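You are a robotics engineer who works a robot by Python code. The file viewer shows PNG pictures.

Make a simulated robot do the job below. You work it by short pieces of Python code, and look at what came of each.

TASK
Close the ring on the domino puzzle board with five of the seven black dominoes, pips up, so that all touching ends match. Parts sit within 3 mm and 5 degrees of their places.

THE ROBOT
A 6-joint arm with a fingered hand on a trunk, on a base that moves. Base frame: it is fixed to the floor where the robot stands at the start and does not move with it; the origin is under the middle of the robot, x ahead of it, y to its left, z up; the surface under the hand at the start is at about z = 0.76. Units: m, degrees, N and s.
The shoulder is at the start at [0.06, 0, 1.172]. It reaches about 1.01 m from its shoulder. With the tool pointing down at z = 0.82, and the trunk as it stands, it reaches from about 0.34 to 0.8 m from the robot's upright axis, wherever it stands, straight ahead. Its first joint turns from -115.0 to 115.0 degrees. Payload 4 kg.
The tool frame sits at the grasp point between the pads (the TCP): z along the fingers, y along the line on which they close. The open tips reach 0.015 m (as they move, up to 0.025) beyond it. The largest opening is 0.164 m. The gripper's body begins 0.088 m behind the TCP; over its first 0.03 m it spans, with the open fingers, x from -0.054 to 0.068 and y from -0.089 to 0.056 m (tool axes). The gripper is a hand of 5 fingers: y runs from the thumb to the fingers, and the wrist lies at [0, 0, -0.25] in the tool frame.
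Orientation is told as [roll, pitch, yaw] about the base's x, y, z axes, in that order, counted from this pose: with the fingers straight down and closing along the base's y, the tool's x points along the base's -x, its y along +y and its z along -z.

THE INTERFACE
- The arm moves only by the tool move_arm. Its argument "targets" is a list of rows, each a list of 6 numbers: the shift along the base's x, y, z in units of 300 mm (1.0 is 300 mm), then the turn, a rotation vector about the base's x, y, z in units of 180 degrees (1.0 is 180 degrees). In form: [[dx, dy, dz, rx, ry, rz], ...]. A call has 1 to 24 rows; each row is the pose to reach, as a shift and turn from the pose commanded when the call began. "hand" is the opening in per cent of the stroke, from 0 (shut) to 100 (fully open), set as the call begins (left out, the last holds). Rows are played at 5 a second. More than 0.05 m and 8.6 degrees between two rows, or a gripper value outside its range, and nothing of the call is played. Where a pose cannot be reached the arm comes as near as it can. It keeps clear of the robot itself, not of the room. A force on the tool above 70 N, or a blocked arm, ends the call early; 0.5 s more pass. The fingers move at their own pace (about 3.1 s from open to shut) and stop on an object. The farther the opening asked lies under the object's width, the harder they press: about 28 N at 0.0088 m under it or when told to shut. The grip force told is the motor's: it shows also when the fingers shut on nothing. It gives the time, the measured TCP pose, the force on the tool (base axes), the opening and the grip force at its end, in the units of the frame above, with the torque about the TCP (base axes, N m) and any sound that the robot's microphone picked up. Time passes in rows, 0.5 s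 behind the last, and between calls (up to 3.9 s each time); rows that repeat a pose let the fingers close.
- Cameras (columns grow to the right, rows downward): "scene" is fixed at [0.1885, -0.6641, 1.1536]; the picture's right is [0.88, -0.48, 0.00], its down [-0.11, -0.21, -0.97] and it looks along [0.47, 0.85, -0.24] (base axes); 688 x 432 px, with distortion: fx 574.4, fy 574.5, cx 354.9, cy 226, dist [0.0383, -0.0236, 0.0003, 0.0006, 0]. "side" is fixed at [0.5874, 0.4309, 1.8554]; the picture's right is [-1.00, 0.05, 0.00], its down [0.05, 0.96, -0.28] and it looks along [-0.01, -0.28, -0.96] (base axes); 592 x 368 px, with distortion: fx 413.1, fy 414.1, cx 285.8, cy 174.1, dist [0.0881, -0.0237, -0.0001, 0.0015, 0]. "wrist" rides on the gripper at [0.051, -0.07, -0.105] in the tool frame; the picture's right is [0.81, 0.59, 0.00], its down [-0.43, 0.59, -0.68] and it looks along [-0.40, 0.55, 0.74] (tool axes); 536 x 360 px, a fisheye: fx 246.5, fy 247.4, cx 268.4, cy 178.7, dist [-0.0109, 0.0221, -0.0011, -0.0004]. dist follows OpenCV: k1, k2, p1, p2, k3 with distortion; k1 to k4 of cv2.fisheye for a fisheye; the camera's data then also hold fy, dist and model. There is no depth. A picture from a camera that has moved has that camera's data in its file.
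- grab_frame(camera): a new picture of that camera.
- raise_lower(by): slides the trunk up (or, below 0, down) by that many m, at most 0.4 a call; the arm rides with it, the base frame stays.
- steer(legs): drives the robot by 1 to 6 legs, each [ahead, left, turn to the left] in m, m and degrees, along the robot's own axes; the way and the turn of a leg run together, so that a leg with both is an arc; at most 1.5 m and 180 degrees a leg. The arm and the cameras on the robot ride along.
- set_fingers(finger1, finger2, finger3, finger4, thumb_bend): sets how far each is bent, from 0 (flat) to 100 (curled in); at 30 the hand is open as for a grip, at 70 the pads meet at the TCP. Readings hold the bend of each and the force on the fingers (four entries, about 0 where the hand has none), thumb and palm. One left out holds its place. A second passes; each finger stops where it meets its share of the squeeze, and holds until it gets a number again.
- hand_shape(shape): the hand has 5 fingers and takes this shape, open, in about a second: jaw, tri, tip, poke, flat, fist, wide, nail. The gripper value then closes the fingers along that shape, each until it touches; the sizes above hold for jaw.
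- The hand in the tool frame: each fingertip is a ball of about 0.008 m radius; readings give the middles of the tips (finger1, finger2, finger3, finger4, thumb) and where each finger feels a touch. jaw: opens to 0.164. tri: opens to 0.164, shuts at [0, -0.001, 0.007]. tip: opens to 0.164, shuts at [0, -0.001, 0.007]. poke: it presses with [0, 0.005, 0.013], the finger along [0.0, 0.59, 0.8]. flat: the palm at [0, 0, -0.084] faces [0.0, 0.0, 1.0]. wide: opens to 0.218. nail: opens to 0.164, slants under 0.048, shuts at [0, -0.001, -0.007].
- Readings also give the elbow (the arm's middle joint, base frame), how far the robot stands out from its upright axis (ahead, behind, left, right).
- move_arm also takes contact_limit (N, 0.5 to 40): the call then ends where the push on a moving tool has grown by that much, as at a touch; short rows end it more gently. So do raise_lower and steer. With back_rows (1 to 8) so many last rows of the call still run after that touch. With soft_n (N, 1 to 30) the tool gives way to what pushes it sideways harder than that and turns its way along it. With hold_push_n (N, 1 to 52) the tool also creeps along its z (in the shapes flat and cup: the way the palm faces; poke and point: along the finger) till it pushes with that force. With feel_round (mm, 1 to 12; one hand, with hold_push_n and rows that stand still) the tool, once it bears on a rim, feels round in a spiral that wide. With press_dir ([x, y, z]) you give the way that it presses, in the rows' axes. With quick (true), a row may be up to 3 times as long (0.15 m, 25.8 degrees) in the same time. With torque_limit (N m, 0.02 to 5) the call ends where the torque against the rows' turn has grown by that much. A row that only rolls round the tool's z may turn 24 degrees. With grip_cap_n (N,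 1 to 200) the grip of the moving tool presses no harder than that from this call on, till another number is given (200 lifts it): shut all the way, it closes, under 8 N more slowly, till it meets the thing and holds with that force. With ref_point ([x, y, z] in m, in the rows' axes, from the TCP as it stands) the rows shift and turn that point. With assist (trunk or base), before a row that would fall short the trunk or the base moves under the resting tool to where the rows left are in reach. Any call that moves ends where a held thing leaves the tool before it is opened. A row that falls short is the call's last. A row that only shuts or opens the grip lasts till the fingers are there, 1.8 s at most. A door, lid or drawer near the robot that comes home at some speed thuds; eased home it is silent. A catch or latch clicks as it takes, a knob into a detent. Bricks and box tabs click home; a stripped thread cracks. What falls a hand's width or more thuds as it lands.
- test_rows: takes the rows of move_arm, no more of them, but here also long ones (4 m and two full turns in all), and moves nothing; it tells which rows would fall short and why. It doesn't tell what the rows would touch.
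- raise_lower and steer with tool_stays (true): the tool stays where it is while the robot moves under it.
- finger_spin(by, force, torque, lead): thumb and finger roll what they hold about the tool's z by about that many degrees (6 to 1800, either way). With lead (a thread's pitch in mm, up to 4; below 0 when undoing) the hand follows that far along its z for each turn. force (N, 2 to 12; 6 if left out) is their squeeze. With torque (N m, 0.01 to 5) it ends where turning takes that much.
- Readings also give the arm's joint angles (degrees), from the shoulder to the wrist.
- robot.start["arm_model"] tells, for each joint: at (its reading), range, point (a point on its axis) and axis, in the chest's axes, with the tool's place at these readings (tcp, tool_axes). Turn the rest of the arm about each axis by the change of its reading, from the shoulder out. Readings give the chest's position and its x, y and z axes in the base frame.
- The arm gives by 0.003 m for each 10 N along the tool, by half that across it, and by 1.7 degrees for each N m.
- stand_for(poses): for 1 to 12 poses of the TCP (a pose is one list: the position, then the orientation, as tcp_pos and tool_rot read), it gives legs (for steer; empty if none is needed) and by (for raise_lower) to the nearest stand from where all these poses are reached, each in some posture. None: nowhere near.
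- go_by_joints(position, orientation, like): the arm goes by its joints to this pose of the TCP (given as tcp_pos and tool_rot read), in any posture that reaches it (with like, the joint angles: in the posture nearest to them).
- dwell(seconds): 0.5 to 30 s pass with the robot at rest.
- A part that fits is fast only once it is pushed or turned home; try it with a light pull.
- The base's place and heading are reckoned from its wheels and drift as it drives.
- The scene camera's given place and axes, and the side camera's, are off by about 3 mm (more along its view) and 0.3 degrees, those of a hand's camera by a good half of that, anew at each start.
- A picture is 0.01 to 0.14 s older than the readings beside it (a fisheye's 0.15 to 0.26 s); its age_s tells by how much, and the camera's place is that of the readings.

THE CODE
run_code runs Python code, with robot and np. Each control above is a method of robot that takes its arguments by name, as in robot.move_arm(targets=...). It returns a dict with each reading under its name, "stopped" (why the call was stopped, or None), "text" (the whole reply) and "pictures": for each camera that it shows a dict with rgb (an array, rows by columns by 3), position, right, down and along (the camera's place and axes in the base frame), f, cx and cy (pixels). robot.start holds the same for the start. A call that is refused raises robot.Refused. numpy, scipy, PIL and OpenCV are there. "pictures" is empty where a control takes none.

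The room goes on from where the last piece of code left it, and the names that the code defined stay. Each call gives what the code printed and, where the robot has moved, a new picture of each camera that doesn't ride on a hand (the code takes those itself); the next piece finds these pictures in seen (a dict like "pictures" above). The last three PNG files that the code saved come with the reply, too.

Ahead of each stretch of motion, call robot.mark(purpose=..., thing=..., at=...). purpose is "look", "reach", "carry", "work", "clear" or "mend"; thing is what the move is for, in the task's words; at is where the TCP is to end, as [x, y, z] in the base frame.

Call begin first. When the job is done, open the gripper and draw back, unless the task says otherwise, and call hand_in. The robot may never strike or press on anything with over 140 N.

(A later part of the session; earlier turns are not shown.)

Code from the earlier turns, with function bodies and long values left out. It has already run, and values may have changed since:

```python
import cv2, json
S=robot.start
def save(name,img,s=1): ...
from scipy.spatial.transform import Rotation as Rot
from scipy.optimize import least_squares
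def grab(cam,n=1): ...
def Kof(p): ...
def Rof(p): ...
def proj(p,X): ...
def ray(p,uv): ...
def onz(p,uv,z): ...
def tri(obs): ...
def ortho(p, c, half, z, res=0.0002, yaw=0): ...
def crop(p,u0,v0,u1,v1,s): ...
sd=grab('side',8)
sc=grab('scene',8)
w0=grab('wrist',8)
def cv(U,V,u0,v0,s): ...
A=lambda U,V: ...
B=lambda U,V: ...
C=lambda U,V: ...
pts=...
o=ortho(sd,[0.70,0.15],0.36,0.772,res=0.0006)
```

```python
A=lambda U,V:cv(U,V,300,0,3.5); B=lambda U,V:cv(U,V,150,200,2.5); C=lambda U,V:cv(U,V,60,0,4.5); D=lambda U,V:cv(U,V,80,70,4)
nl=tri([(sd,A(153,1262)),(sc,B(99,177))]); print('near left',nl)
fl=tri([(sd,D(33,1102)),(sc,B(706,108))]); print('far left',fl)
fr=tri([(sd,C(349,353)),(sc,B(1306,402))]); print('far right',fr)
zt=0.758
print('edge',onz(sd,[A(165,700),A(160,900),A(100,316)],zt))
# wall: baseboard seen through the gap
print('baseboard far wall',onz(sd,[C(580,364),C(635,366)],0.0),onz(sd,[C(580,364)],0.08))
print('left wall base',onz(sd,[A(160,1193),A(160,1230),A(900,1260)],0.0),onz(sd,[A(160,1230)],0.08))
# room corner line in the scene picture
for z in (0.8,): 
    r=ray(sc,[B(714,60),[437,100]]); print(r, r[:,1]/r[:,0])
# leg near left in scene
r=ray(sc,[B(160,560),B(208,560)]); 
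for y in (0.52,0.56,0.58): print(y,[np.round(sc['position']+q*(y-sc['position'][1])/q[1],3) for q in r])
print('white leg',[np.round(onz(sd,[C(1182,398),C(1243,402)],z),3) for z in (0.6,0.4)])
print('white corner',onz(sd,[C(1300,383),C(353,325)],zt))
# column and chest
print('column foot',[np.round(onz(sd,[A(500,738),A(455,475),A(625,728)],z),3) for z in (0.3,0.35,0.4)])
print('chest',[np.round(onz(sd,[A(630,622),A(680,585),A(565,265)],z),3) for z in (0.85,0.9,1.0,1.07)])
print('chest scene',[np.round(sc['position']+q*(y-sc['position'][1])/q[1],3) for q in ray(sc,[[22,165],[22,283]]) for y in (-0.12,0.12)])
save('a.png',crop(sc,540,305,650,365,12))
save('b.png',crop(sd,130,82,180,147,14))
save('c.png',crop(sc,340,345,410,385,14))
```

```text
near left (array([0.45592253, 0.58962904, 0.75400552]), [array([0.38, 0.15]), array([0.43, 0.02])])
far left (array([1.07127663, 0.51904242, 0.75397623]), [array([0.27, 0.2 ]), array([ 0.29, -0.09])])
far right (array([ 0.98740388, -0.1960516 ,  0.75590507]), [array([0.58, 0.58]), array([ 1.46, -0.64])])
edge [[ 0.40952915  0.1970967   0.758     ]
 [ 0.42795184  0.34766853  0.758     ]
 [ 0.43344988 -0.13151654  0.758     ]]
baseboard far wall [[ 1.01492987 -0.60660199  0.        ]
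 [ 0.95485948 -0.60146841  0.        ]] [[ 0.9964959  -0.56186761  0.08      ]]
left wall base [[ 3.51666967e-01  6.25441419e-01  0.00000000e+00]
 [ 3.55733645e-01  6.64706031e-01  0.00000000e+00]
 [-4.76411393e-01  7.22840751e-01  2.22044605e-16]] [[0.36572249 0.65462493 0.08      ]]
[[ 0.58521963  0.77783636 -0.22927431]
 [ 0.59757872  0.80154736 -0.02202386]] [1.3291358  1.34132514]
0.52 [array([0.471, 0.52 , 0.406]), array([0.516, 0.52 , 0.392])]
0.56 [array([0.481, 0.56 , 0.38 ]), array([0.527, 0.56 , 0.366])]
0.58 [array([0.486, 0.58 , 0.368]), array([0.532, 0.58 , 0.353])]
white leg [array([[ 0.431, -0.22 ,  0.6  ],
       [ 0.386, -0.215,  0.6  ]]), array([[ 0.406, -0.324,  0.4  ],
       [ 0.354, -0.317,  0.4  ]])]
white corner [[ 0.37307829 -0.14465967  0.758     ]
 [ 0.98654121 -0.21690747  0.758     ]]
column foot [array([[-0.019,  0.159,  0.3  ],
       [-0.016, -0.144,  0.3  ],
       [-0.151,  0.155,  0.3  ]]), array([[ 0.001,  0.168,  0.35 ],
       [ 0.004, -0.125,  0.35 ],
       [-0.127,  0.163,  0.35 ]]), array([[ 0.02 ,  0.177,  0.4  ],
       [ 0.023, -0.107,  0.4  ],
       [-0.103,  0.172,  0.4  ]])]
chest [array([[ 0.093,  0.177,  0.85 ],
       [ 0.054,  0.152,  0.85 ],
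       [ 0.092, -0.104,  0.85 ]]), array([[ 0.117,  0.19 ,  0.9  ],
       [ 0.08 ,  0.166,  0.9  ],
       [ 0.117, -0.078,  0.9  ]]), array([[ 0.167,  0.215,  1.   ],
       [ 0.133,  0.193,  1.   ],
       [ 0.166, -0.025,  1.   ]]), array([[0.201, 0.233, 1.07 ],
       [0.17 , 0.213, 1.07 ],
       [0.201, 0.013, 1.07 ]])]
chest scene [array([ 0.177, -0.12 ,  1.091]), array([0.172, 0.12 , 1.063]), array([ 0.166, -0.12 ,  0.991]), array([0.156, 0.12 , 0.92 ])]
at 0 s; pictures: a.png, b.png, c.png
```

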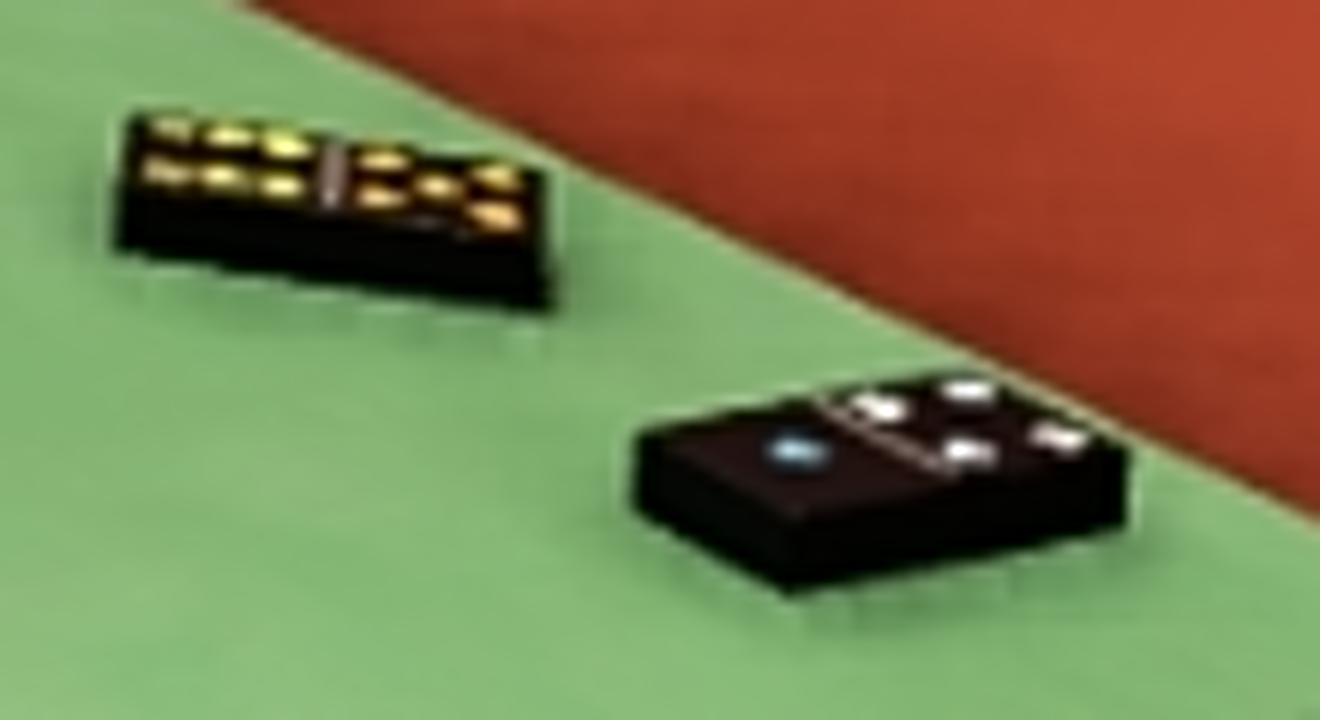

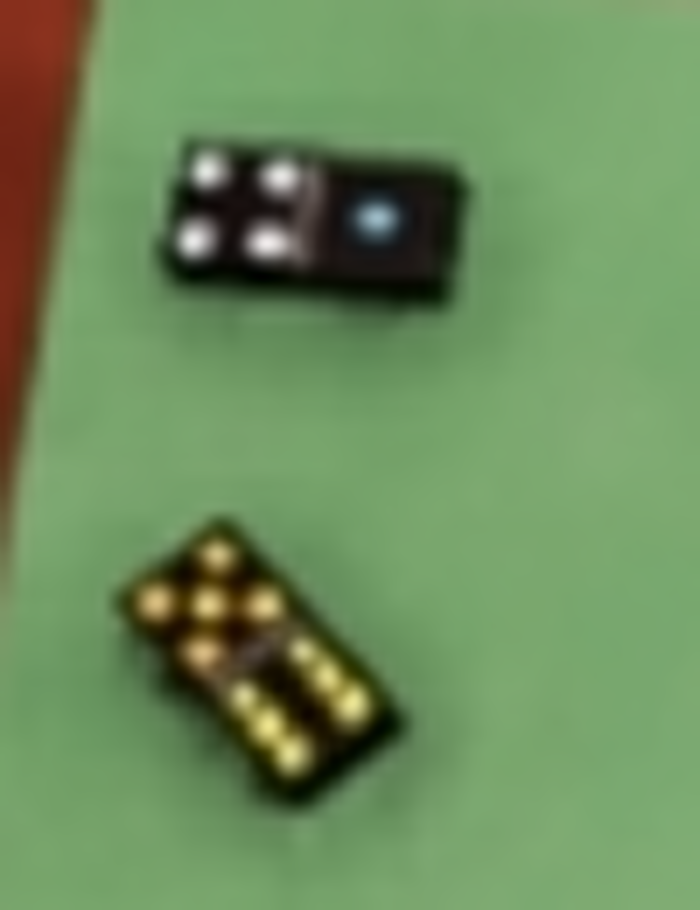

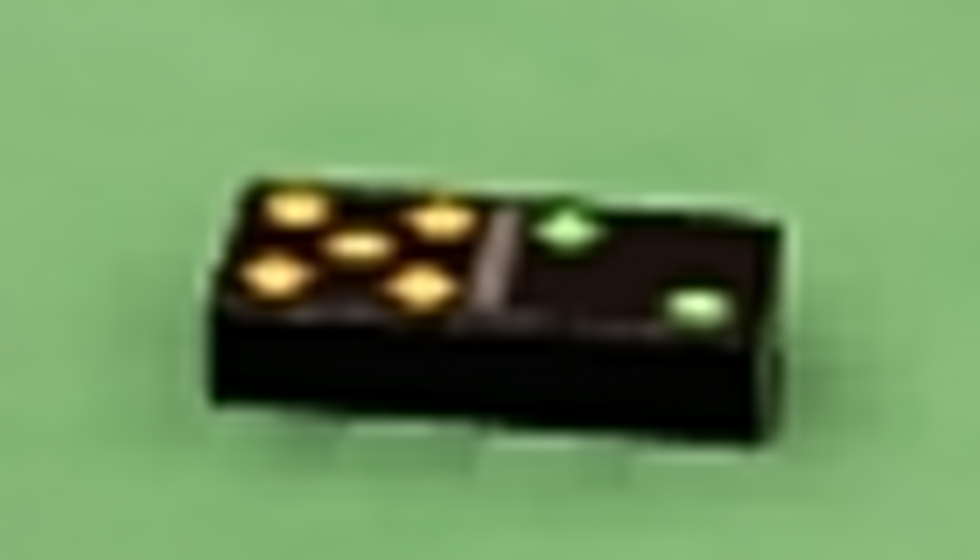

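```python
NL=np.array([0.4559,0.5896]); ph=np.radians(-6.6); ea=np.array([np.cos(ph),np.sin(ph)]); eb=np.array([np.sin(ph),-np.cos(ph)])
for U in (160,208):
    q=ray(sc,[B(U,560)])[0][:2]
    sol=np.linalg.solve(np.c_[ea+eb,-q],sc['position'][:2]-NL); print('inset',sol[0])
r0=robot.start
def Rt(yaw,roll=0,pitch=0): return Rot.from_euler('xyz',[roll,pitch,yaw],degrees=True)
def test(pos,yaw,stand,head=0,cur=None):
    cur=cur or r0
    p=Rt(-head).apply(np.array(pos)-np.array([stand[0],stand[1],0])); y=yaw-head
    d=(p-np.array(cur['tcp_pos']))/0.3
    rows=[list(d*k/2)+[0,0,(y-cur['tool_rot'][2])*k/2/180] for k in (1,2)]
    return robot.test_rows(targets=rows)['text']
T={'p24':([0.494,0.47,0.778],-84),'d1':([0.654,0.279,0.795],83),'p13':([0.812,0.059,0.778],0),'d3':([0.569,0.288,0.795],83),'d3h':([0.569,0.288,0.85],83),'p35':([0.876,0.267,0.778],-62),
'd4':([0.575,0.345,0.795],83),'p41':([0.943,-0.128,0.778],-5),'d2':([0.609,0.268,0.795],-6.6),'d2h':([0.609,0.268,0.85],-6.6),'p56':([0.951,-0.03,0.778],-53),'d5':([0.619,0.353,0.795],-186)}
for st,h in (((0.255,0.24),0),((0.255,0.24),-10)):
    print(st,h)
    for k,(p,y) in T.items(): print(' ',k,test(p,y,st,h)[:260])
print(robot.stand_for(poses=[p+[0,0,y] for p,y in T.values()])['text'])
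```

```text
inset 0.02819057296767396
inset 0.06659463602149986
(0.255, 0.24) 0
  p24 every row is in reach
fingertips at the last pose, as now bent (base frame): [[0.202, 0.311, 0.772], [0.305, 0.289, 0.772], [0.317, 0.184, 0.772], [0.22, 0.142, 0.772], [0.149, 0.219, 0.772]]
  d1 every row is in reach
fingertips at the last pose, as now bent (base frame): [[0.416, -0.05, 0.789], [0.32, -0.006, 0.789], [0.332, 0.099, 0.789], [0.437, 0.119, 0.789], [0.488, 0.027, 0.789]]
  p13 every row is in reach
fingertips at the last pose, as now bent (base frame): [[0.472, -0.21, 0.772], [0.503, -0.109, 0.772], [0.609, -0.109, 0.772], [0.642, -0.21, 0.772], [0.557, -0.272, 0.772]]
  d3 would fall short: row 2 (row 2: joint 3 at its end (1 is at the shoulder); short by 0.043 m and 11.0 degrees; the last pose is in reach with the trunk moved by 0.05 m; with assist the robot looks for a place from which the rows are in reach)
fingertips at the 
  d3h would fall short: row 2 (row 2: joint 3 at its end (1 is at the shoulder); short by 0.06 m and 18.0 degrees; the last pose is in reach with the trunk moved by 0.1 m; with assist the robot looks for a place from which the rows are in reach)
fingertips at the la
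  p35 every row is in reach
fingertips at the last pose, as now bent (base frame): [[0.556, 0.088, 0.772], [0.66, 0.107, 0.772], [0.71, 0.014, 0.772], [0.636, -0.062, 0.772], [0.541, -0.016, 0.772]]
  d4 every row is in reach
fingertips at the last pose, as now bent (base frame): [[0.337, 0.016, 0.789], [0.241, 0.06, 0.789], [0.253, 0.165, 0.789], [0.358, 0.185, 0.789], [0.409, 0.093, 0.789]]
  p41 every row is in reach
fingertips at the last pose, as now bent (base frame): [[0.6, -0.39, 0.772], [0.641, -0.292, 0.772], [0.747, -0.301, 0.772], [0.77, -0.404, 0.772], [0.68, -0.459, 0.772]]
  d2 every row is in reach
fingertips at the last pose, as now bent (base frame): [[0.266, 0.009, 0.789], [0.309, 0.106, 0.789], [0.414, 0.094, 0.789], [0.435, -0.01, 0.789], [0.343, -0.062, 0.789]]
  d2h every row is in reach
fingertips at the last pose, as now bent (base frame): [[0.266, 0.009, 0.844], [0.309, 0.106, 0.844], [0.414, 0.094, 0.844], [0.435, -0.01, 0.844], [0.343, -0.062, 0.844]]
  p56 every row is in reach
fingertips at the last pose, as now bent (base frame): [[0.622, -0.22, 0.772], [0.722, -0.185, 0.772], [0.786, -0.269, 0.772], [0.724, -0.356, 0.772], [0.624, -0.325, 0.772]]
  d5 every row is in reach
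fingertips at the last pose, as now bent (base frame): [[0.451, 0.131, 0.789], [0.409, 0.034, 0.789], [0.303, 0.045, 0.789], [0.282, 0.149, 0.789], [0.373, 0.202, 0.789]]
(0.255, 0.24) -10
  p24 every row is in reach
fingertips at the last pose, as now bent (base frame): [[0.144, 0.341, 0.772], [0.25, 0.338, 0.772], [0.28, 0.236, 0.772], [0.192, 0.178, 0.772], [0.108, 0.242, 0.772]]
  d1 every row is in reach
fingertips at the last pose, as now bent (base frame): [[0.418, 0.023, 0.789], [0.316, 0.05, 0.789], [0.31, 0.156, 0.789], [0.409, 0.193, 0.789], [0.476, 0.112, 0.789]]
  p13 every row is in reach
fingertips at the last pose, as now bent (base frame): [[0.501, -0.125, 0.772], [0.515, -0.02, 0.772], [0.619, -0.001, 0.772], [0.668, -0.095, 0.772], [0.595, -0.171, 0.772]]
  d3 would fall short: row 2 (row 2: joint 3 at its end (1 is at the shoulder); short by 0.017 m and 5.0 degrees; the last pose is in reach with the trunk moved by 0.05 m; with assist the robot looks for a place from which the rows are in reach)
fingertips at the l
  d3h would fall short: row 2 (row 2: joint 3 at its end (1 is at the shoulder); short by 0.05 m and 18.0 degrees; the last pose is in reach with the trunk moved by 0.1 m; with assist the robot looks for a place from which the rows are in reach)
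fingertips at the la
  p35 every row is in reach
fingertips at the last pose, as now bent (base frame): [[0.532, 0.183, 0.772], [0.631, 0.22, 0.772], [0.697, 0.137, 0.772], [0.637, 0.049, 0.772], [0.536, 0.078, 0.772]]
  d4 every row is in reach
fingertips at the last pose, as now bent (base frame): [[0.329, 0.075, 0.789], [0.226, 0.101, 0.789], [0.221, 0.207, 0.789], [0.32, 0.244, 0.789], [0.386, 0.163, 0.789]]
  p41 every row is in reach
fingertips at the last pose, as now bent (base frame): [[0.659, -0.279, 0.772], [0.682, -0.176, 0.772], [0.787, -0.166, 0.772], [0.828, -0.264, 0.772], [0.749, -0.334, 0.772]]
  d2 every row is in reach
fingertips at the last pose, as now bent (base frame): [[0.26, 0.055, 0.789], [0.286, 0.158, 0.789], [0.392, 0.164, 0.789], [0.43, 0.065, 0.789], [0.349, -0.002, 0.789]]
  d2h every row is in reach
fingertips at the last pose, as now bent (base frame): [[0.26, 0.055, 0.844], [0.286, 0.158, 0.844], [0.392, 0.164, 0.844], [0.43, 0.065, 0.844], [0.349, -0.002, 0.844]]
  p56 every row is in reach
fingertips at the last pose, as now bent (base frame): [[0.651, -0.109, 0.772], [0.743, -0.056, 0.772], [0.82, -0.129, 0.772], [0.775, -0.224, 0.772], [0.671, -0.212, 0.772]]
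  d5 every row is in reach
fingertips at the last pose, as now bent (base frame): [[0.421, 0.208, 0.789], [0.396, 0.104, 0.789], [0.291, 0.097, 0.789], [0.252, 0.195, 0.789], [0.332, 0.263, 0.789]]
legs: None
by: None
at 0 s; pictures: scene, side
```

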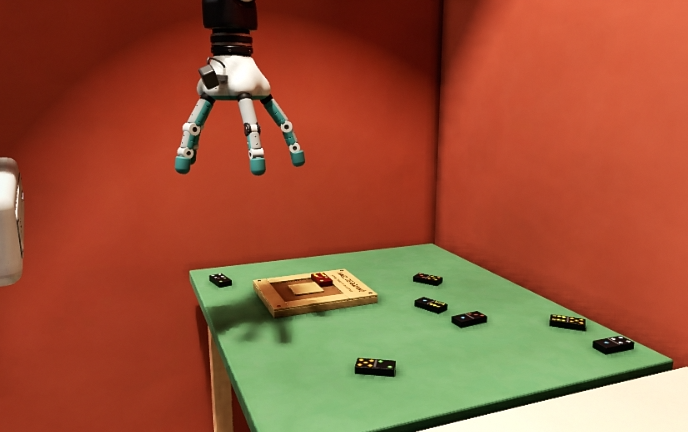

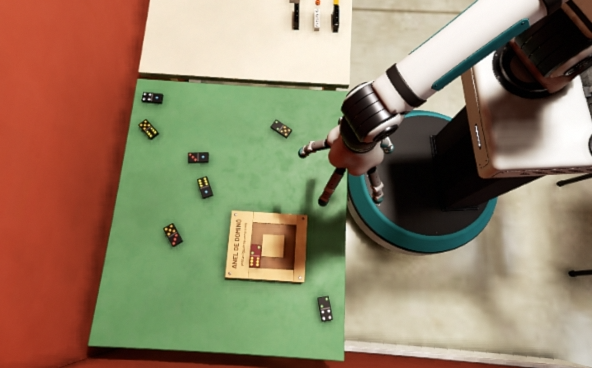

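```python
PO=0.0077; HC=0.014
def pips_half(n,o=PO):
    # local: a along the length, b to the left of it
    d={1:[(0,0)],2:[(-1,1),(1,-1)],3:[(-1,1),(0,0),(1,-1)],4:[(-1,-1),(-1,1),(1,-1),(1,1)],5:[(-1,-1),(-1,1),(1,-1),(1,1),(0,0)],6:[(-1,-1),(0,-1),(1,-1),(-1,1),(0,1),(1,1)]}[n]
    return np.array(d,float)*o
def R2(a): a=np.radians(a); return np.array([[np.cos(a),-np.sin(a)],[np.sin(a),np.cos(a)]])
ims=[]
DOM={'24':(0.494,0.470,96,2,4),'13':(0.812,0.059,0,1,3),'35':(0.876,0.267,-62,3,5),'14':(0.943,-0.128,-5,1,4),'65':(0.951,-0.033,-53,6,5),'16':(0.793,0.144,-75,1,6),'52':(0.578,-0.015,-38,5,2)}
for k,(x,y,a,n0,n1) in DOM.items():
    o=ortho(sd,[x,y],0.04,0.767,res=0.00025,yaw=a).astype(np.uint8).copy()
    cv2.rectangle(o,(160-56,160-112),(160+56,160+112),(255,255,255),1); cv2.putText(o,k,(5,20),0,0.7,(255,255,255),2)
    ims.append(o)
ims.append(np.zeros_like(ims[0]))
save('a.png',np.vstack([np.hstack(ims[:4]),np.hstack(ims[4:])]))
```

```text
at 0 s; pictures: a.png
```

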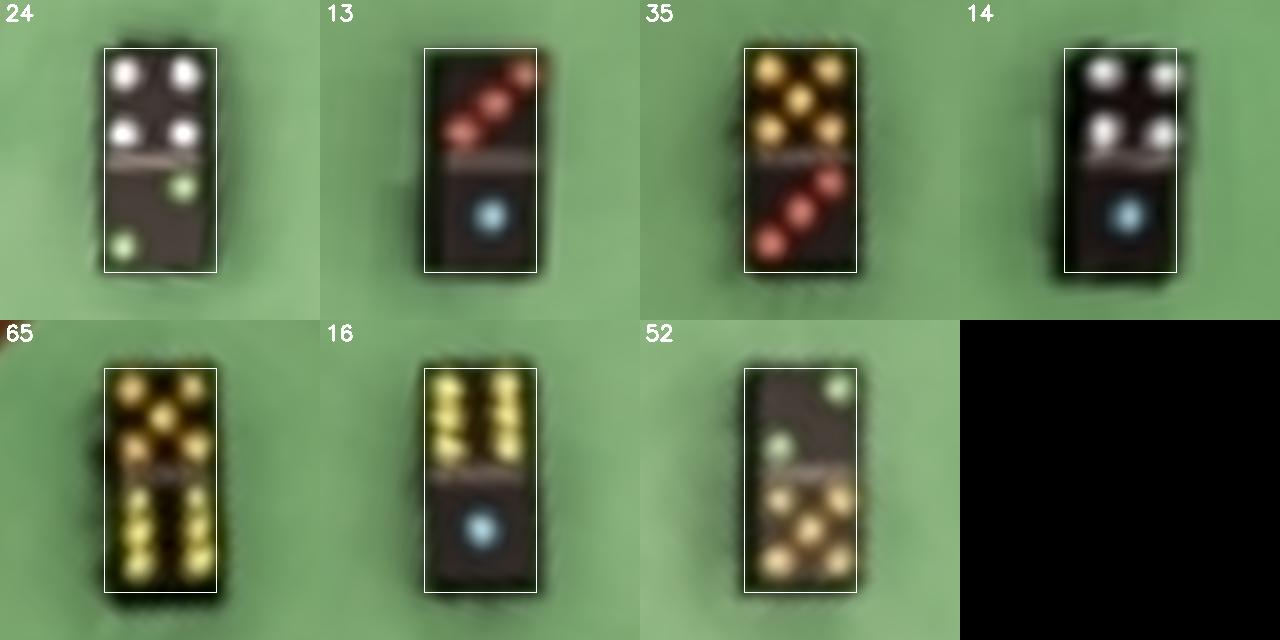

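```python
PO=0.00756
def pips(n0,n1): return np.vstack([pips_half(n0,PO)+[-HC,0],pips_half(n1,PO)+[HC,0]])
def find_pips(p,x,y,a,n0,n1,z,win=0.0042,res=0.0001,half=0.04):
    o=ortho(p,[x,y],half,z,res=res,yaw=a); g=o.max(2); n=o.shape[0]
    gg=(np.arange(n)-(n-1)/2)*res; Aa,Bb=np.meshgrid(-gg,-gg,indexing='ij')
    out=[]
    for q in pips(n0,n1):
        c=q.copy()
        for it in range(12):
            m=np.hypot(Aa-c[0],Bb-c[1])<win
            v=g[m]; lo=np.percentile(v,10); hi=np.percentile(v,97); wt=np.clip((v-lo)/(hi-lo+1e-6)-0.3,0,0.4)
            c=np.array([(Aa[m]*wt).sum(),(Bb[m]*wt).sum()])/(wt.sum()+1e-9)
        out.append(c)
    return np.array(out)@R2(a).T+[x,y],o
def rigid(L,W):
    l=L-L.mean(0); w=W-W.mean(0); a=np.degrees(np.arctan2((l[:,0]*w[:,1]-l[:,1]*w[:,0]).sum(),(l*w).sum()))
    t=W.mean(0)-R2(a)@L.mean(0); s=((l@R2(a).T)*w).sum()/(l*l).sum()
    return t,a,s,np.abs(L@R2(a).T+t-W).max()
DOM['13']=(0.812,0.056,0,1,3); DOM['14']=(0.943,-0.131,-5,1,4)
for k,(x,y,a,n0,n1) in list(DOM.items()):
    for it in range(2):
        W,o=find_pips(sd,x,y,a,n0,n1,0.767); (x,y),a,s,e=rigid(pips(n0,n1),W)
    DOM[k]=(x,y,a,n0,n1); print(k,np.round([x,y,a,s,e],4))
robot.mark(purpose='reach',thing='black domino 2-4',at=[0.494,0.471,0.778])
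r=robot.hand_shape(shape='tri'); print(r['text'])
r=robot.steer(legs=[[0.14,0.235,0]]); print(r['text'])
w1=grab('wrist',4); save('a.png',w1['rgb'],2)
```

```text
24 [4.92500e-01 4.69800e-01 9.56088e+01 1.00340e+00 2.00000e-04]
13 [ 8.1210e-01  5.5700e-02 -1.3173e+00  1.0002e+00  2.0000e-04]
35 [ 8.76400e-01  2.66100e-01 -6.14874e+01  1.00070e+00  2.00000e-04]
14 [ 9.4290e-01 -1.3100e-01 -7.4102e+00  1.0078e+00  4.0000e-04]
65 [ 9.50500e-01 -3.49000e-02 -5.05138e+01  1.00190e+00  8.00000e-04]
16 [ 7.93500e-01  1.42300e-01 -7.29866e+01  9.75500e-01  1.30000e-03]
52 [ 5.77700e-01 -1.78000e-02 -3.81053e+01  1.00060e+00  3.00000e-04]
t: 0.9
tcp_pos: [0.4495, 0.1864, 1.0511]
tool_rot: [-0.1, 0.2, -0.1]
ft_force: [0.8, 0.3, 0.2]
wrist_torque: [0.01, 0.0, -0.02]
gripper_width: 0.1638
gripper_force: 0.1
shape: tri
bend: [8.0, 30.0, 30.0, 8.0, 20.0]
finger forces: [0.1, 0.0, 0.1, 0.1, 0.0, 0.0]
fingertips: [[0.1097, -0.0359, -0.0091], [0.0526, 0.0729, 0.0074], [-0.0525, 0.0731, 0.0079], [-0.1098, -0.0356, -0.0097], [0.0005, -0.0895, 0.0061]]
joint angles: [-25.4, 7.7, 0.0, 119.6, 0.0, 52.7, -64.5]
elbow: [0.1409, 0.0393, 1.5175]
trunk travel left (down, up): [-0.7, 0.29]
robot x, y, heading: [-0.0023, 0.0015, 0.1]
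stands out: [0.573, 0.308, 0.308, 0.308]
chest position: [0.0011, 0.0031, 1.1716]
chest axes: [[1.0, 0.0, -0.0009], [0.0, 1.0, -0.0014], [0.0009, 0.0014, 1.0]]
t: 3.2
tcp_pos: [0.5845, 0.412, 1.0508]
tool_rot: [-0.2, 0.2, 0.3]
ft_force: [-0.5, -0.6, 0.1]
wrist_torque: [0.0, -0.02, 0.0]
gripper_width: 0.1636
gripper_force: 0.0
shape: tri
bend: [0.0, 30.0, 30.0, 0.0, 30.0]
finger forces: [0.0, 0.0, 0.1, 0.0, 0.1, 0.0]
fingertips: [[0.1132, -0.037, -0.011], [0.0526, 0.0729, 0.0074], [-0.0525, 0.0731, 0.0079], [-0.1128, -0.0369, -0.0109], [0.0005, -0.0895, 0.0061]]
joint angles: [-25.5, 7.7, 0.0, 119.7, 0.0, 52.7, -64.5]
elbow: [0.2738, 0.2618, 1.5161]
trunk travel left (down, up): [-0.7, 0.29]
robot x, y, heading: [0.1347, 0.2262, 0.3]
stands out: [0.575, 0.349, 0.311, 0.312]
chest position: [0.1365, 0.2264, 1.1707]
chest axes: [[1.0, 0.0044, -0.001], [-0.0044, 1.0, -0.0017], [0.001, 0.0017, 1.0]]
at 3 s; pictures: scene, side, a.png
```

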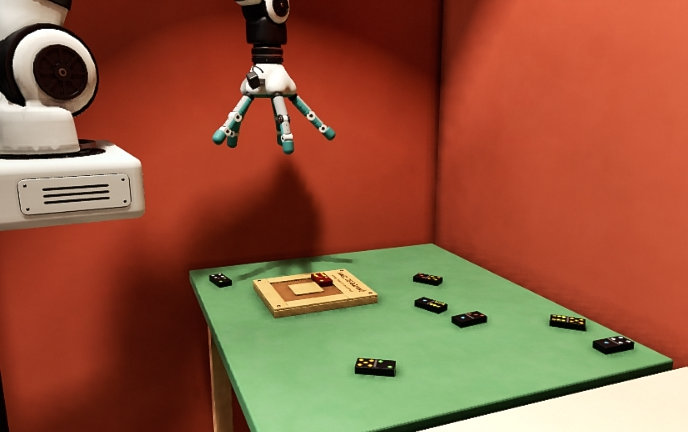

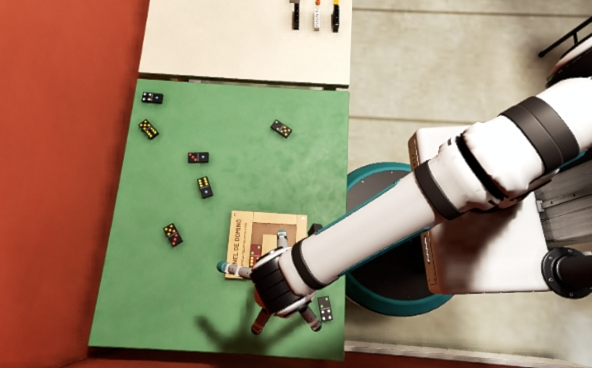

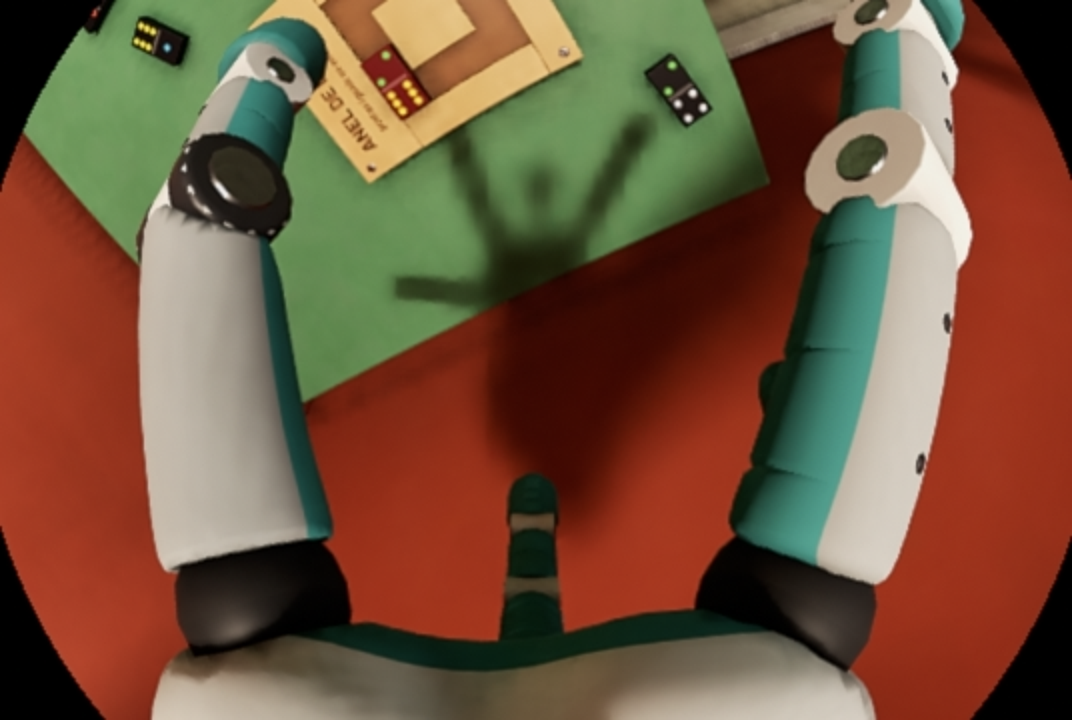

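```python
def fit2d(p,x,y,a,n0,n1,z,its=3,win=0.0042):
    for it in range(its):
        W,o=find_pips(p,x,y,a,n0,n1,z,win=win); (x,y),a,s,e=rigid(pips(n0,n1),W)
    return x,y,a,s,e,o
x,y,a,s,e,o=fit2d(w1,0.4925,0.4698,95.6,2,4,0.767); print('24 by wrist',np.round([x,y,a,s,e],4))
print('red by wrist',np.round(fit2d(w1,0.661,0.334,83.4,2,6,0.7826)[:5],4),'by side',np.round(fit2d(sd,0.661,0.334,83.4,2,6,0.7826)[:5],4))
LOG=[]
def brief(r):
    print('t',r['t'],'stop',r['stopped'],'tcp',r['tcp_pos'],'rot',r['tool_rot'],'F',r['ft_force'],'w',r['gripper_width'],'gf',r['gripper_force'])
    print('  bend',r['bend'],'ff',r['finger forces'],'tips',r['fingertips'])
    extra=[l for l in r['text'].split('\n') if not any(l.startswith(k) for k in ('t:','tcp_pos','tool_rot','ft_force','wrist_torque','gripper_','shape','bend','finger forces','fingertips','elbow','trunk travel','robot x','stands out','chest'))]
    print('  ',extra)
def Rm(r): return Rot.from_euler('xyz',r['tool_rot'],degrees=True)
def prof(n,ramp=0.3):
    t=(np.arange(n)+0.5)/n; v=np.minimum(1,np.minimum(t,1-t)/ramp); v=np.sin(v*np.pi/2); s=np.cumsum(v); return s/s[-1]
def bez(P,s):
    P=[np.array(q,float) for q in P]
    while len(P)>1: P=[P[i]*(1-s)+P[i+1]*s for i in range(len(P)-1)]
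    return P[0]
def plan(cur,ctrl,dyaw,step=0.04,astep=8.4,nmin=3,ramp=0.3,level=True,ys=(0,1),tilt=None):
    # bezier from the present TCP through control points; dyaw about base z; tool levelled on the way
    p0=np.array(cur['tcp_pos']); P=[p0]+list(ctrl)
    R0=Rm(cur); lev=(Rt(cur['tool_rot'][2])*R0.inv()).as_rotvec() if level else np.zeros(3)
    if tilt is not None: lev=np.array(tilt)
    for n in range(nmin,25):
        ss=prof(n,ramp); pos=np.array([bez(P,s) for s in ss]); sy=np.clip((ss-ys[0])/(ys[1]-ys[0]),0,1); yy=sy*dyaw
        if np.linalg.norm(np.diff(np.vstack([p0,pos]),axis=0),axis=1).max()<=step and np.abs(np.diff(np.r_[0,yy])).max()<=astep: break
    else: raise Exception('too long')
    rows=[]
    for s,q,y in zip(ss,pos,yy):
        rv=(Rt(y)*Rot.from_rotvec(lev*s)).as_rotvec()
        rows.append([float(v) for v in np.r_[(q-p0)/0.3,rv/np.pi]])
    return rows
def go(rows,**kw):
    global r
    r=robot.move_arm(targets=rows,**kw); LOG.append(r); brief(r); return r
tgt=np.array([x,y,0.825])
rows=plan(r,[[0.53,0.45,0.96],tgt+[0,0,0.04],tgt],(a-180)-r['tool_rot'][2])
print(len(rows),robot.test_rows(targets=rows)['text'][:100])
go(rows,hand=27)
w2=grab('wrist',6); r2=r; save('a.png',w2['rgb'],2)
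```

```text
24 by wrist [4.8740e-01 4.6980e-01 9.6451e+01 1.0153e+00 4.0000e-04]
red by wrist [6.59600e-01 3.33400e-01 8.38047e+01 1.01150e+00 5.00000e-04] by side [6.61500e-01 3.33900e-01 8.32835e+01 9.88100e-01 8.00000e-04]
13 every row is in reach
fingertips at the last pose, as now bent (base frame): [[0.437, 0.577, 0.837],
t 6.9 stop None tcp [0.4852, 0.4685, 0.8271] rot [0.2, -0.1, -83.7] F [0.1, 0.5, 0.5] w 0.0453 gf 0.1
  bend [0.0, 60.0, 60.0, 0.0, 59.0] ff [0.0, 0.0, 0.0, 0.0, 0.0, 0.1] tips [[0.1131, -0.0364, -0.0105], [0.017, 0.0242, 0.0055], [-0.0177, 0.0239, 0.0066], [-0.1127, -0.0364, -0.0109], [-0.0002, -0.0303, 0.0065]]
   ['joint angles: [-40.1, 31.7, 0.0, 130.7, -0.8, 17.4, 34.7]', "joints allow a turn about the tool's z of: [140.0, -200.0]"]
at 7 s; pictures: scene, side, a.png
```

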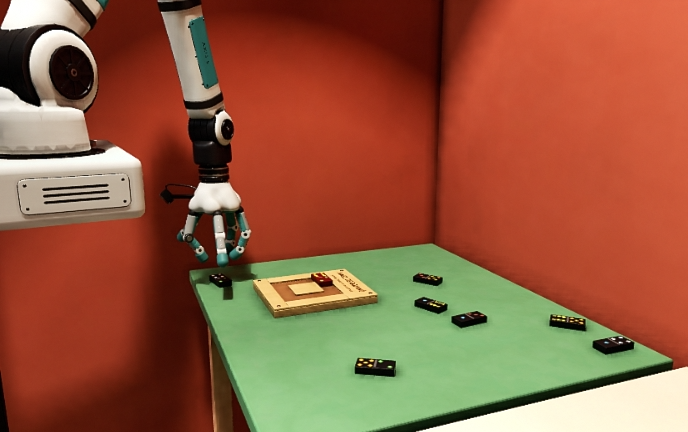

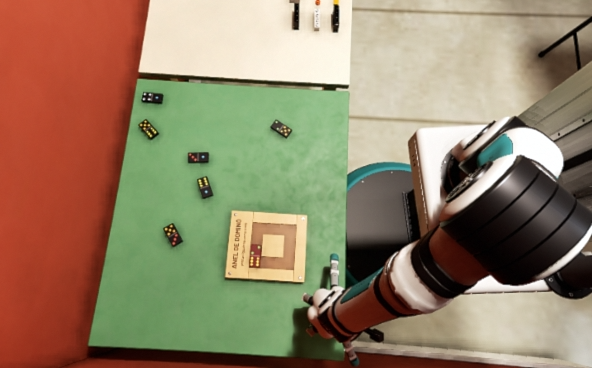

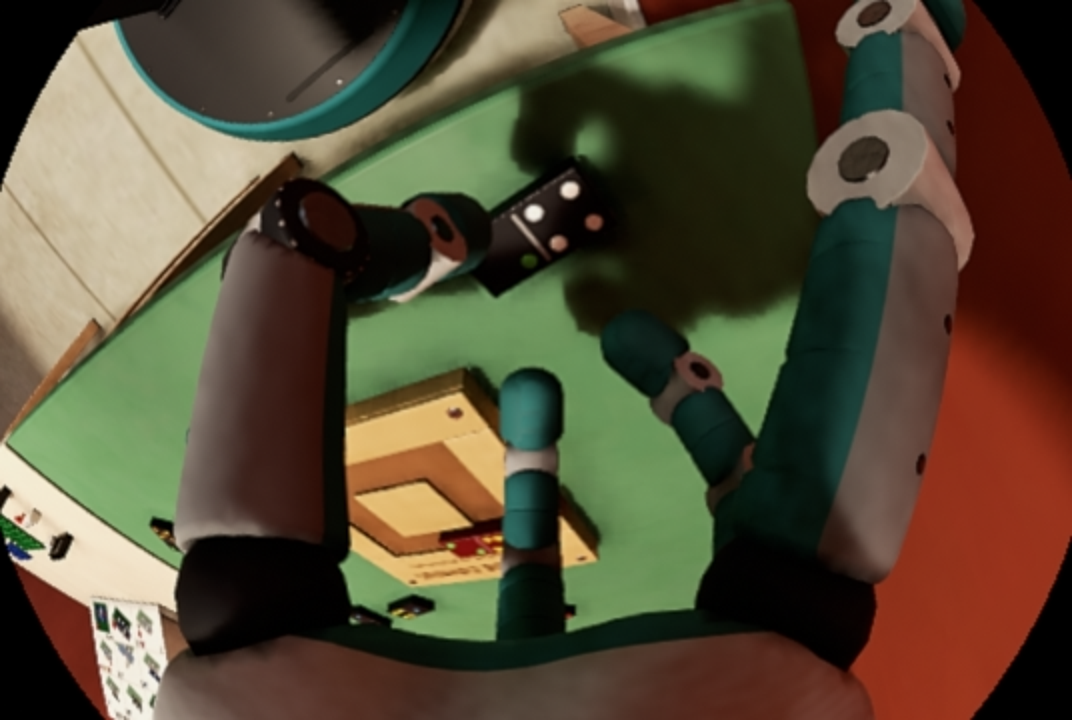

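```python
T0=np.diag([-1.,1,-1])
def Rtool(r): return Rm(r).as_matrix()@T0
for p,rr in ((w0,r0),(w2,r2)):
    R=Rtool(rr); print(np.round(R.T@(p['position']-rr['tcp_pos']),4),np.round(Rof(p)@R,4).tolist())
def pnp(p,L,uv,x0,fixtilt=False,fixz=None):
    # L: model points (n,3); pose = x,y,z,yaw,roll,pitch
    def X(v): return Rt(v[3],v[4],v[5]).apply(L)+v[:3]
    x0=np.array(list(x0)+[0,0])[:6].astype(float)
    free=[0,1,3]+([] if fixz is not None else [2])+([] if fixtilt else [4,5])
    if fixz is not None: x0[2]=fixz
    def full(u): v=x0.copy(); v[free]=u; return v
    s=least_squares(lambda u:(proj(p,X(full(u)))-uv).ravel(),x0[free],x_scale=np.array([.001,.001,.001,1,1,1])[free])
    return full(s.x),np.sqrt(np.mean(s.fun**2))
def dom_fit(p,x,y,z,a,n0,n1,use=None,fixz=False,fixtilt=True,its=3,win=0.0042):
    L=pips(n0,n1); use=list(range(len(L))) if use is None else use
    for it in range(its):
        W,o=find_pips(p,x,y,a,n0,n1,z,win=win)
        uv=proj(p,np.c_[W,np.full(len(W),z)])
        v,e=pnp(p,np.c_[L,np.zeros(len(L))][use],uv[use],[x,y,z,a],fixtilt=fixtilt,fixz=z if fixz else None)
        x,y,z,a=v[:4]
    return v,e,uv
def show_dom(p,v,n0,n1,half=0.045,res=0.0001,gain=1.0):
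    o=ortho(p,v[:2],half,v[2],res=res,yaw=v[3]); o=(255*(o/255)**(1/gain)).astype(np.uint8).copy(); c=(o.shape[0]-1)/2
    P=lambda a,b:(int(round(c-b/res)),int(round(c-a/res)))
    cv2.rectangle(o,P(0.028,0.014),P(-0.028,-0.014),(255,255,0),1)
    for q in pips(n0,n1): cv2.circle(o,P(*q),int(0.003/res),(0,255,255),1)
    return o
print(pips(2,4))
save('a.png',show_dom(w2,[0.4874,0.4698,0.767,96.4],2,4,gain=1.5))
```

```text
[ 0.0516 -0.0709 -0.1042] [[0.8095, 0.5871, 0.0003], [-0.4311, 0.5946, -0.6787], [-0.3987, 0.5493, 0.7345]]
[ 0.0514 -0.0694 -0.1041] [[0.8098, 0.5867, 0.0013], [-0.4302, 0.5954, -0.6786], [-0.399, 0.549, 0.7345]]
[[-0.02156  0.00756]
 [-0.00644 -0.00756]
 [ 0.00644 -0.00756]
 [ 0.00644  0.00756]
 [ 0.02156 -0.00756]
 [ 0.02156  0.00756]]
at 7 s; pictures: a.png
```

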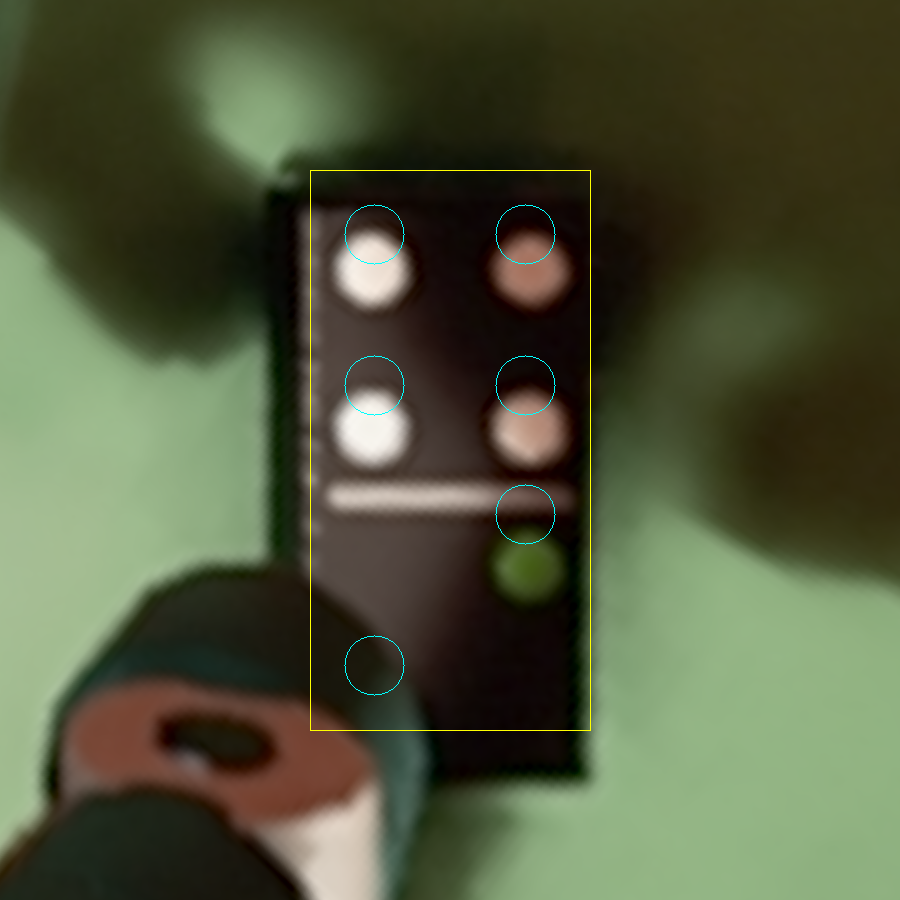

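```python
use=[1,2,3,4,5]
v2,e2,uv2=dom_fit(w2,0.4878,0.4655,0.767,96.4,2,4,use=use); print('pnp w2',np.round(v2,4),e2)
v1,e1,uv1=dom_fit(w1,0.4874,0.4698,0.767,96.4,2,4); print('pnp w1',np.round(v1,4),e1)
vs,es,uvs=dom_fit(sd,*DOM['24'][:2],0.767,DOM['24'][2],2,4,fixz=True)
v0,e0,uv0=dom_fit(w0,*DOM['24'][:2],0.767,DOM['24'][2],2,4); print('pnp w0',np.round(v0,4),e0)
Xs=[]
for i in use:
    X,res=tri([(w1,uv1[i]),(w2,uv2[i])]); Xs.append(X); print(i,np.round(X,4),res,np.round(tri([(w0,uv0[i]),(sd,uvs[i])])[0],4))
Xs=np.array(Xs); print(rigid(pips(2,4)[use],Xs[:,:2]))
save('a.png',show_dom(w2,v2,2,4,gain=1.5))
save('b.png',crop(w2,160,170,310,300,7))
s1=grab('scene',4); save('c.png',crop(s1,165,200,275,300,9))
```

```text
pnp w2 [ 0.4841  0.4674  0.7747 95.8285  0.      0.    ] 0.0973960702829906
pnp w1 [ 0.4881  0.4678  0.7729 96.4488  0.      0.    ] 0.03871094421694212
pnp w0 [ 0.4881  0.4605  0.781  96.3322  0.      0.    ] 0.061929397190560107
1 [0.4952 0.4616 0.7713] [array([ 0.22, -0.93]), array([1.91, 0.64])] [0.5001 0.4641 0.7706]
2 [0.4937 0.4746 0.7713] [array([ 0.16, -0.81]), array([1.71, 0.56])] [0.4985 0.4773 0.7705]
3 [0.4787 0.473  0.7711] [array([ 0.23, -0.84]), array([1.86, 0.64])] [0.4833 0.4758 0.7699]
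4 [0.4923 0.4899 0.7708] [array([ 0.11, -0.69]), array([1.5 , 0.48])] [0.4971 0.4923 0.771 ]
5 [0.477  0.4882 0.7706] [array([ 0.16, -0.73]), array([1.66, 0.56])] [0.4819 0.4908 0.7703]
(array([0.48689576, 0.46744018]), np.float64(95.93831400976741), np.float64(1.0139417289561845), np.float64(0.00026917556767591666))
at 7 s; pictures: a.png, b.png, c.png
```

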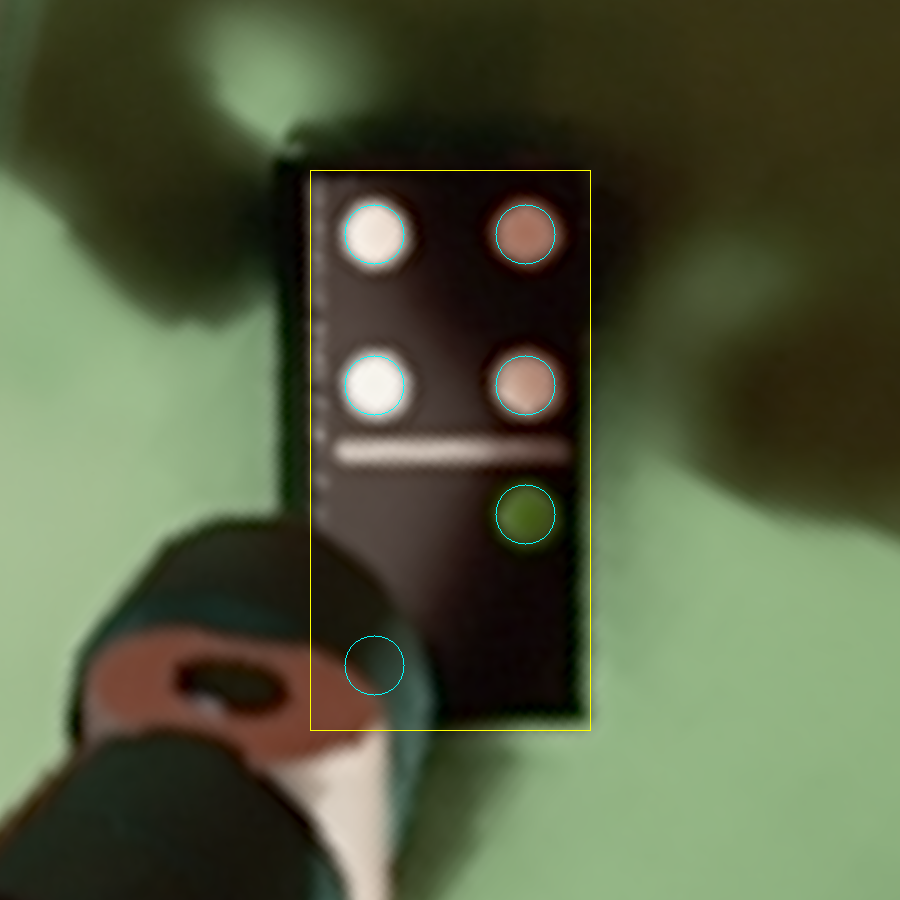

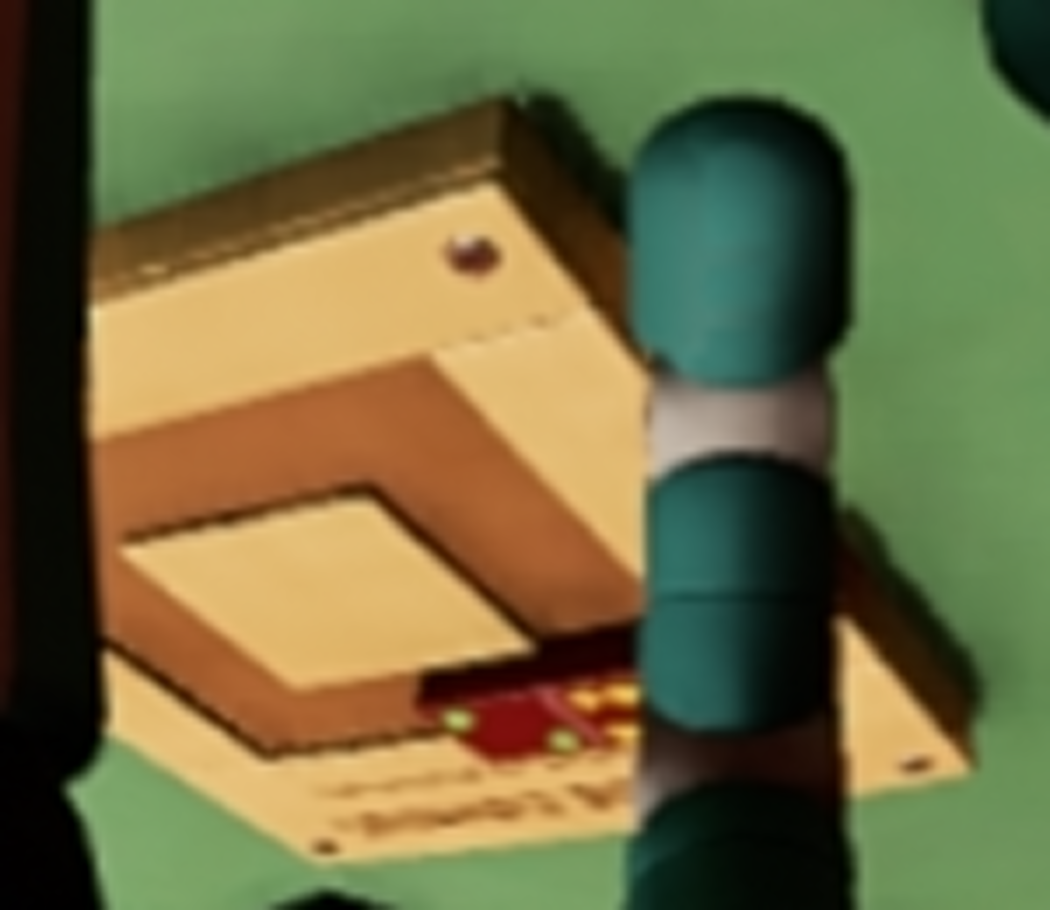

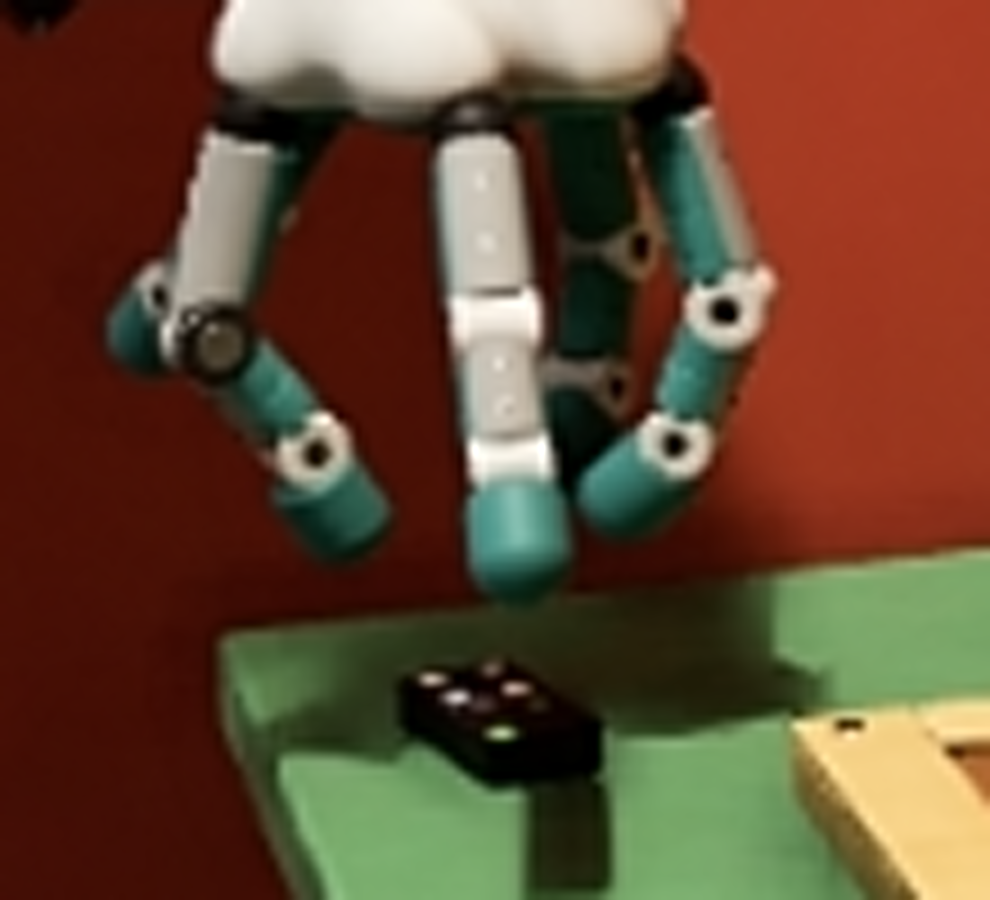

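```python
tgt=np.array([0.4883,0.4670,0.785])
rows=plan(r,[[tgt[0],tgt[1],0.81],tgt],-84.1-r['tool_rot'][2],step=0.016)
print(len(rows)); go(rows)
w3=grab('wrist',6); r3=r; save('a.png',w3['rgb'],2)
v3,e3,uv3=dom_fit(w3,0.4857,0.4664,0.771,96,2,4,use=[2,3,4,5,1]); print(np.round(v3,4),e3)
save('b.png',show_dom(w3,v3,2,4,gain=1.5))
```

```text
4
t 8.2 stop None tcp [0.4879, 0.4685, 0.7856] rot [-0.4, 0.0, -84.2] F [-0.2, -0.6, 0.4] w 0.0453 gf 0.1
  bend [0.0, 60.0, 60.0, 0.0, 59.0] ff [0.1, 0.0, 0.1, 0.1, 0.0, 0.0] tips [[0.1131, -0.0364, -0.0105], [0.017, 0.0242, 0.0055], [-0.0177, 0.0239, 0.0066], [-0.1127, -0.0364, -0.0109], [-0.0002, -0.0303, 0.0065]]
   ['joint angles: [-39.4, 39.0, 0.0, 128.1, 0.9, 13.1, 32.9]', "joints allow a turn about the tool's z of: [140.0, -200.0]"]
[ 0.4836  0.4684  0.7751 96.079   0.      0.    ] 0.11620202385451786
at 8 s; pictures: scene, side, a.png, b.png
```

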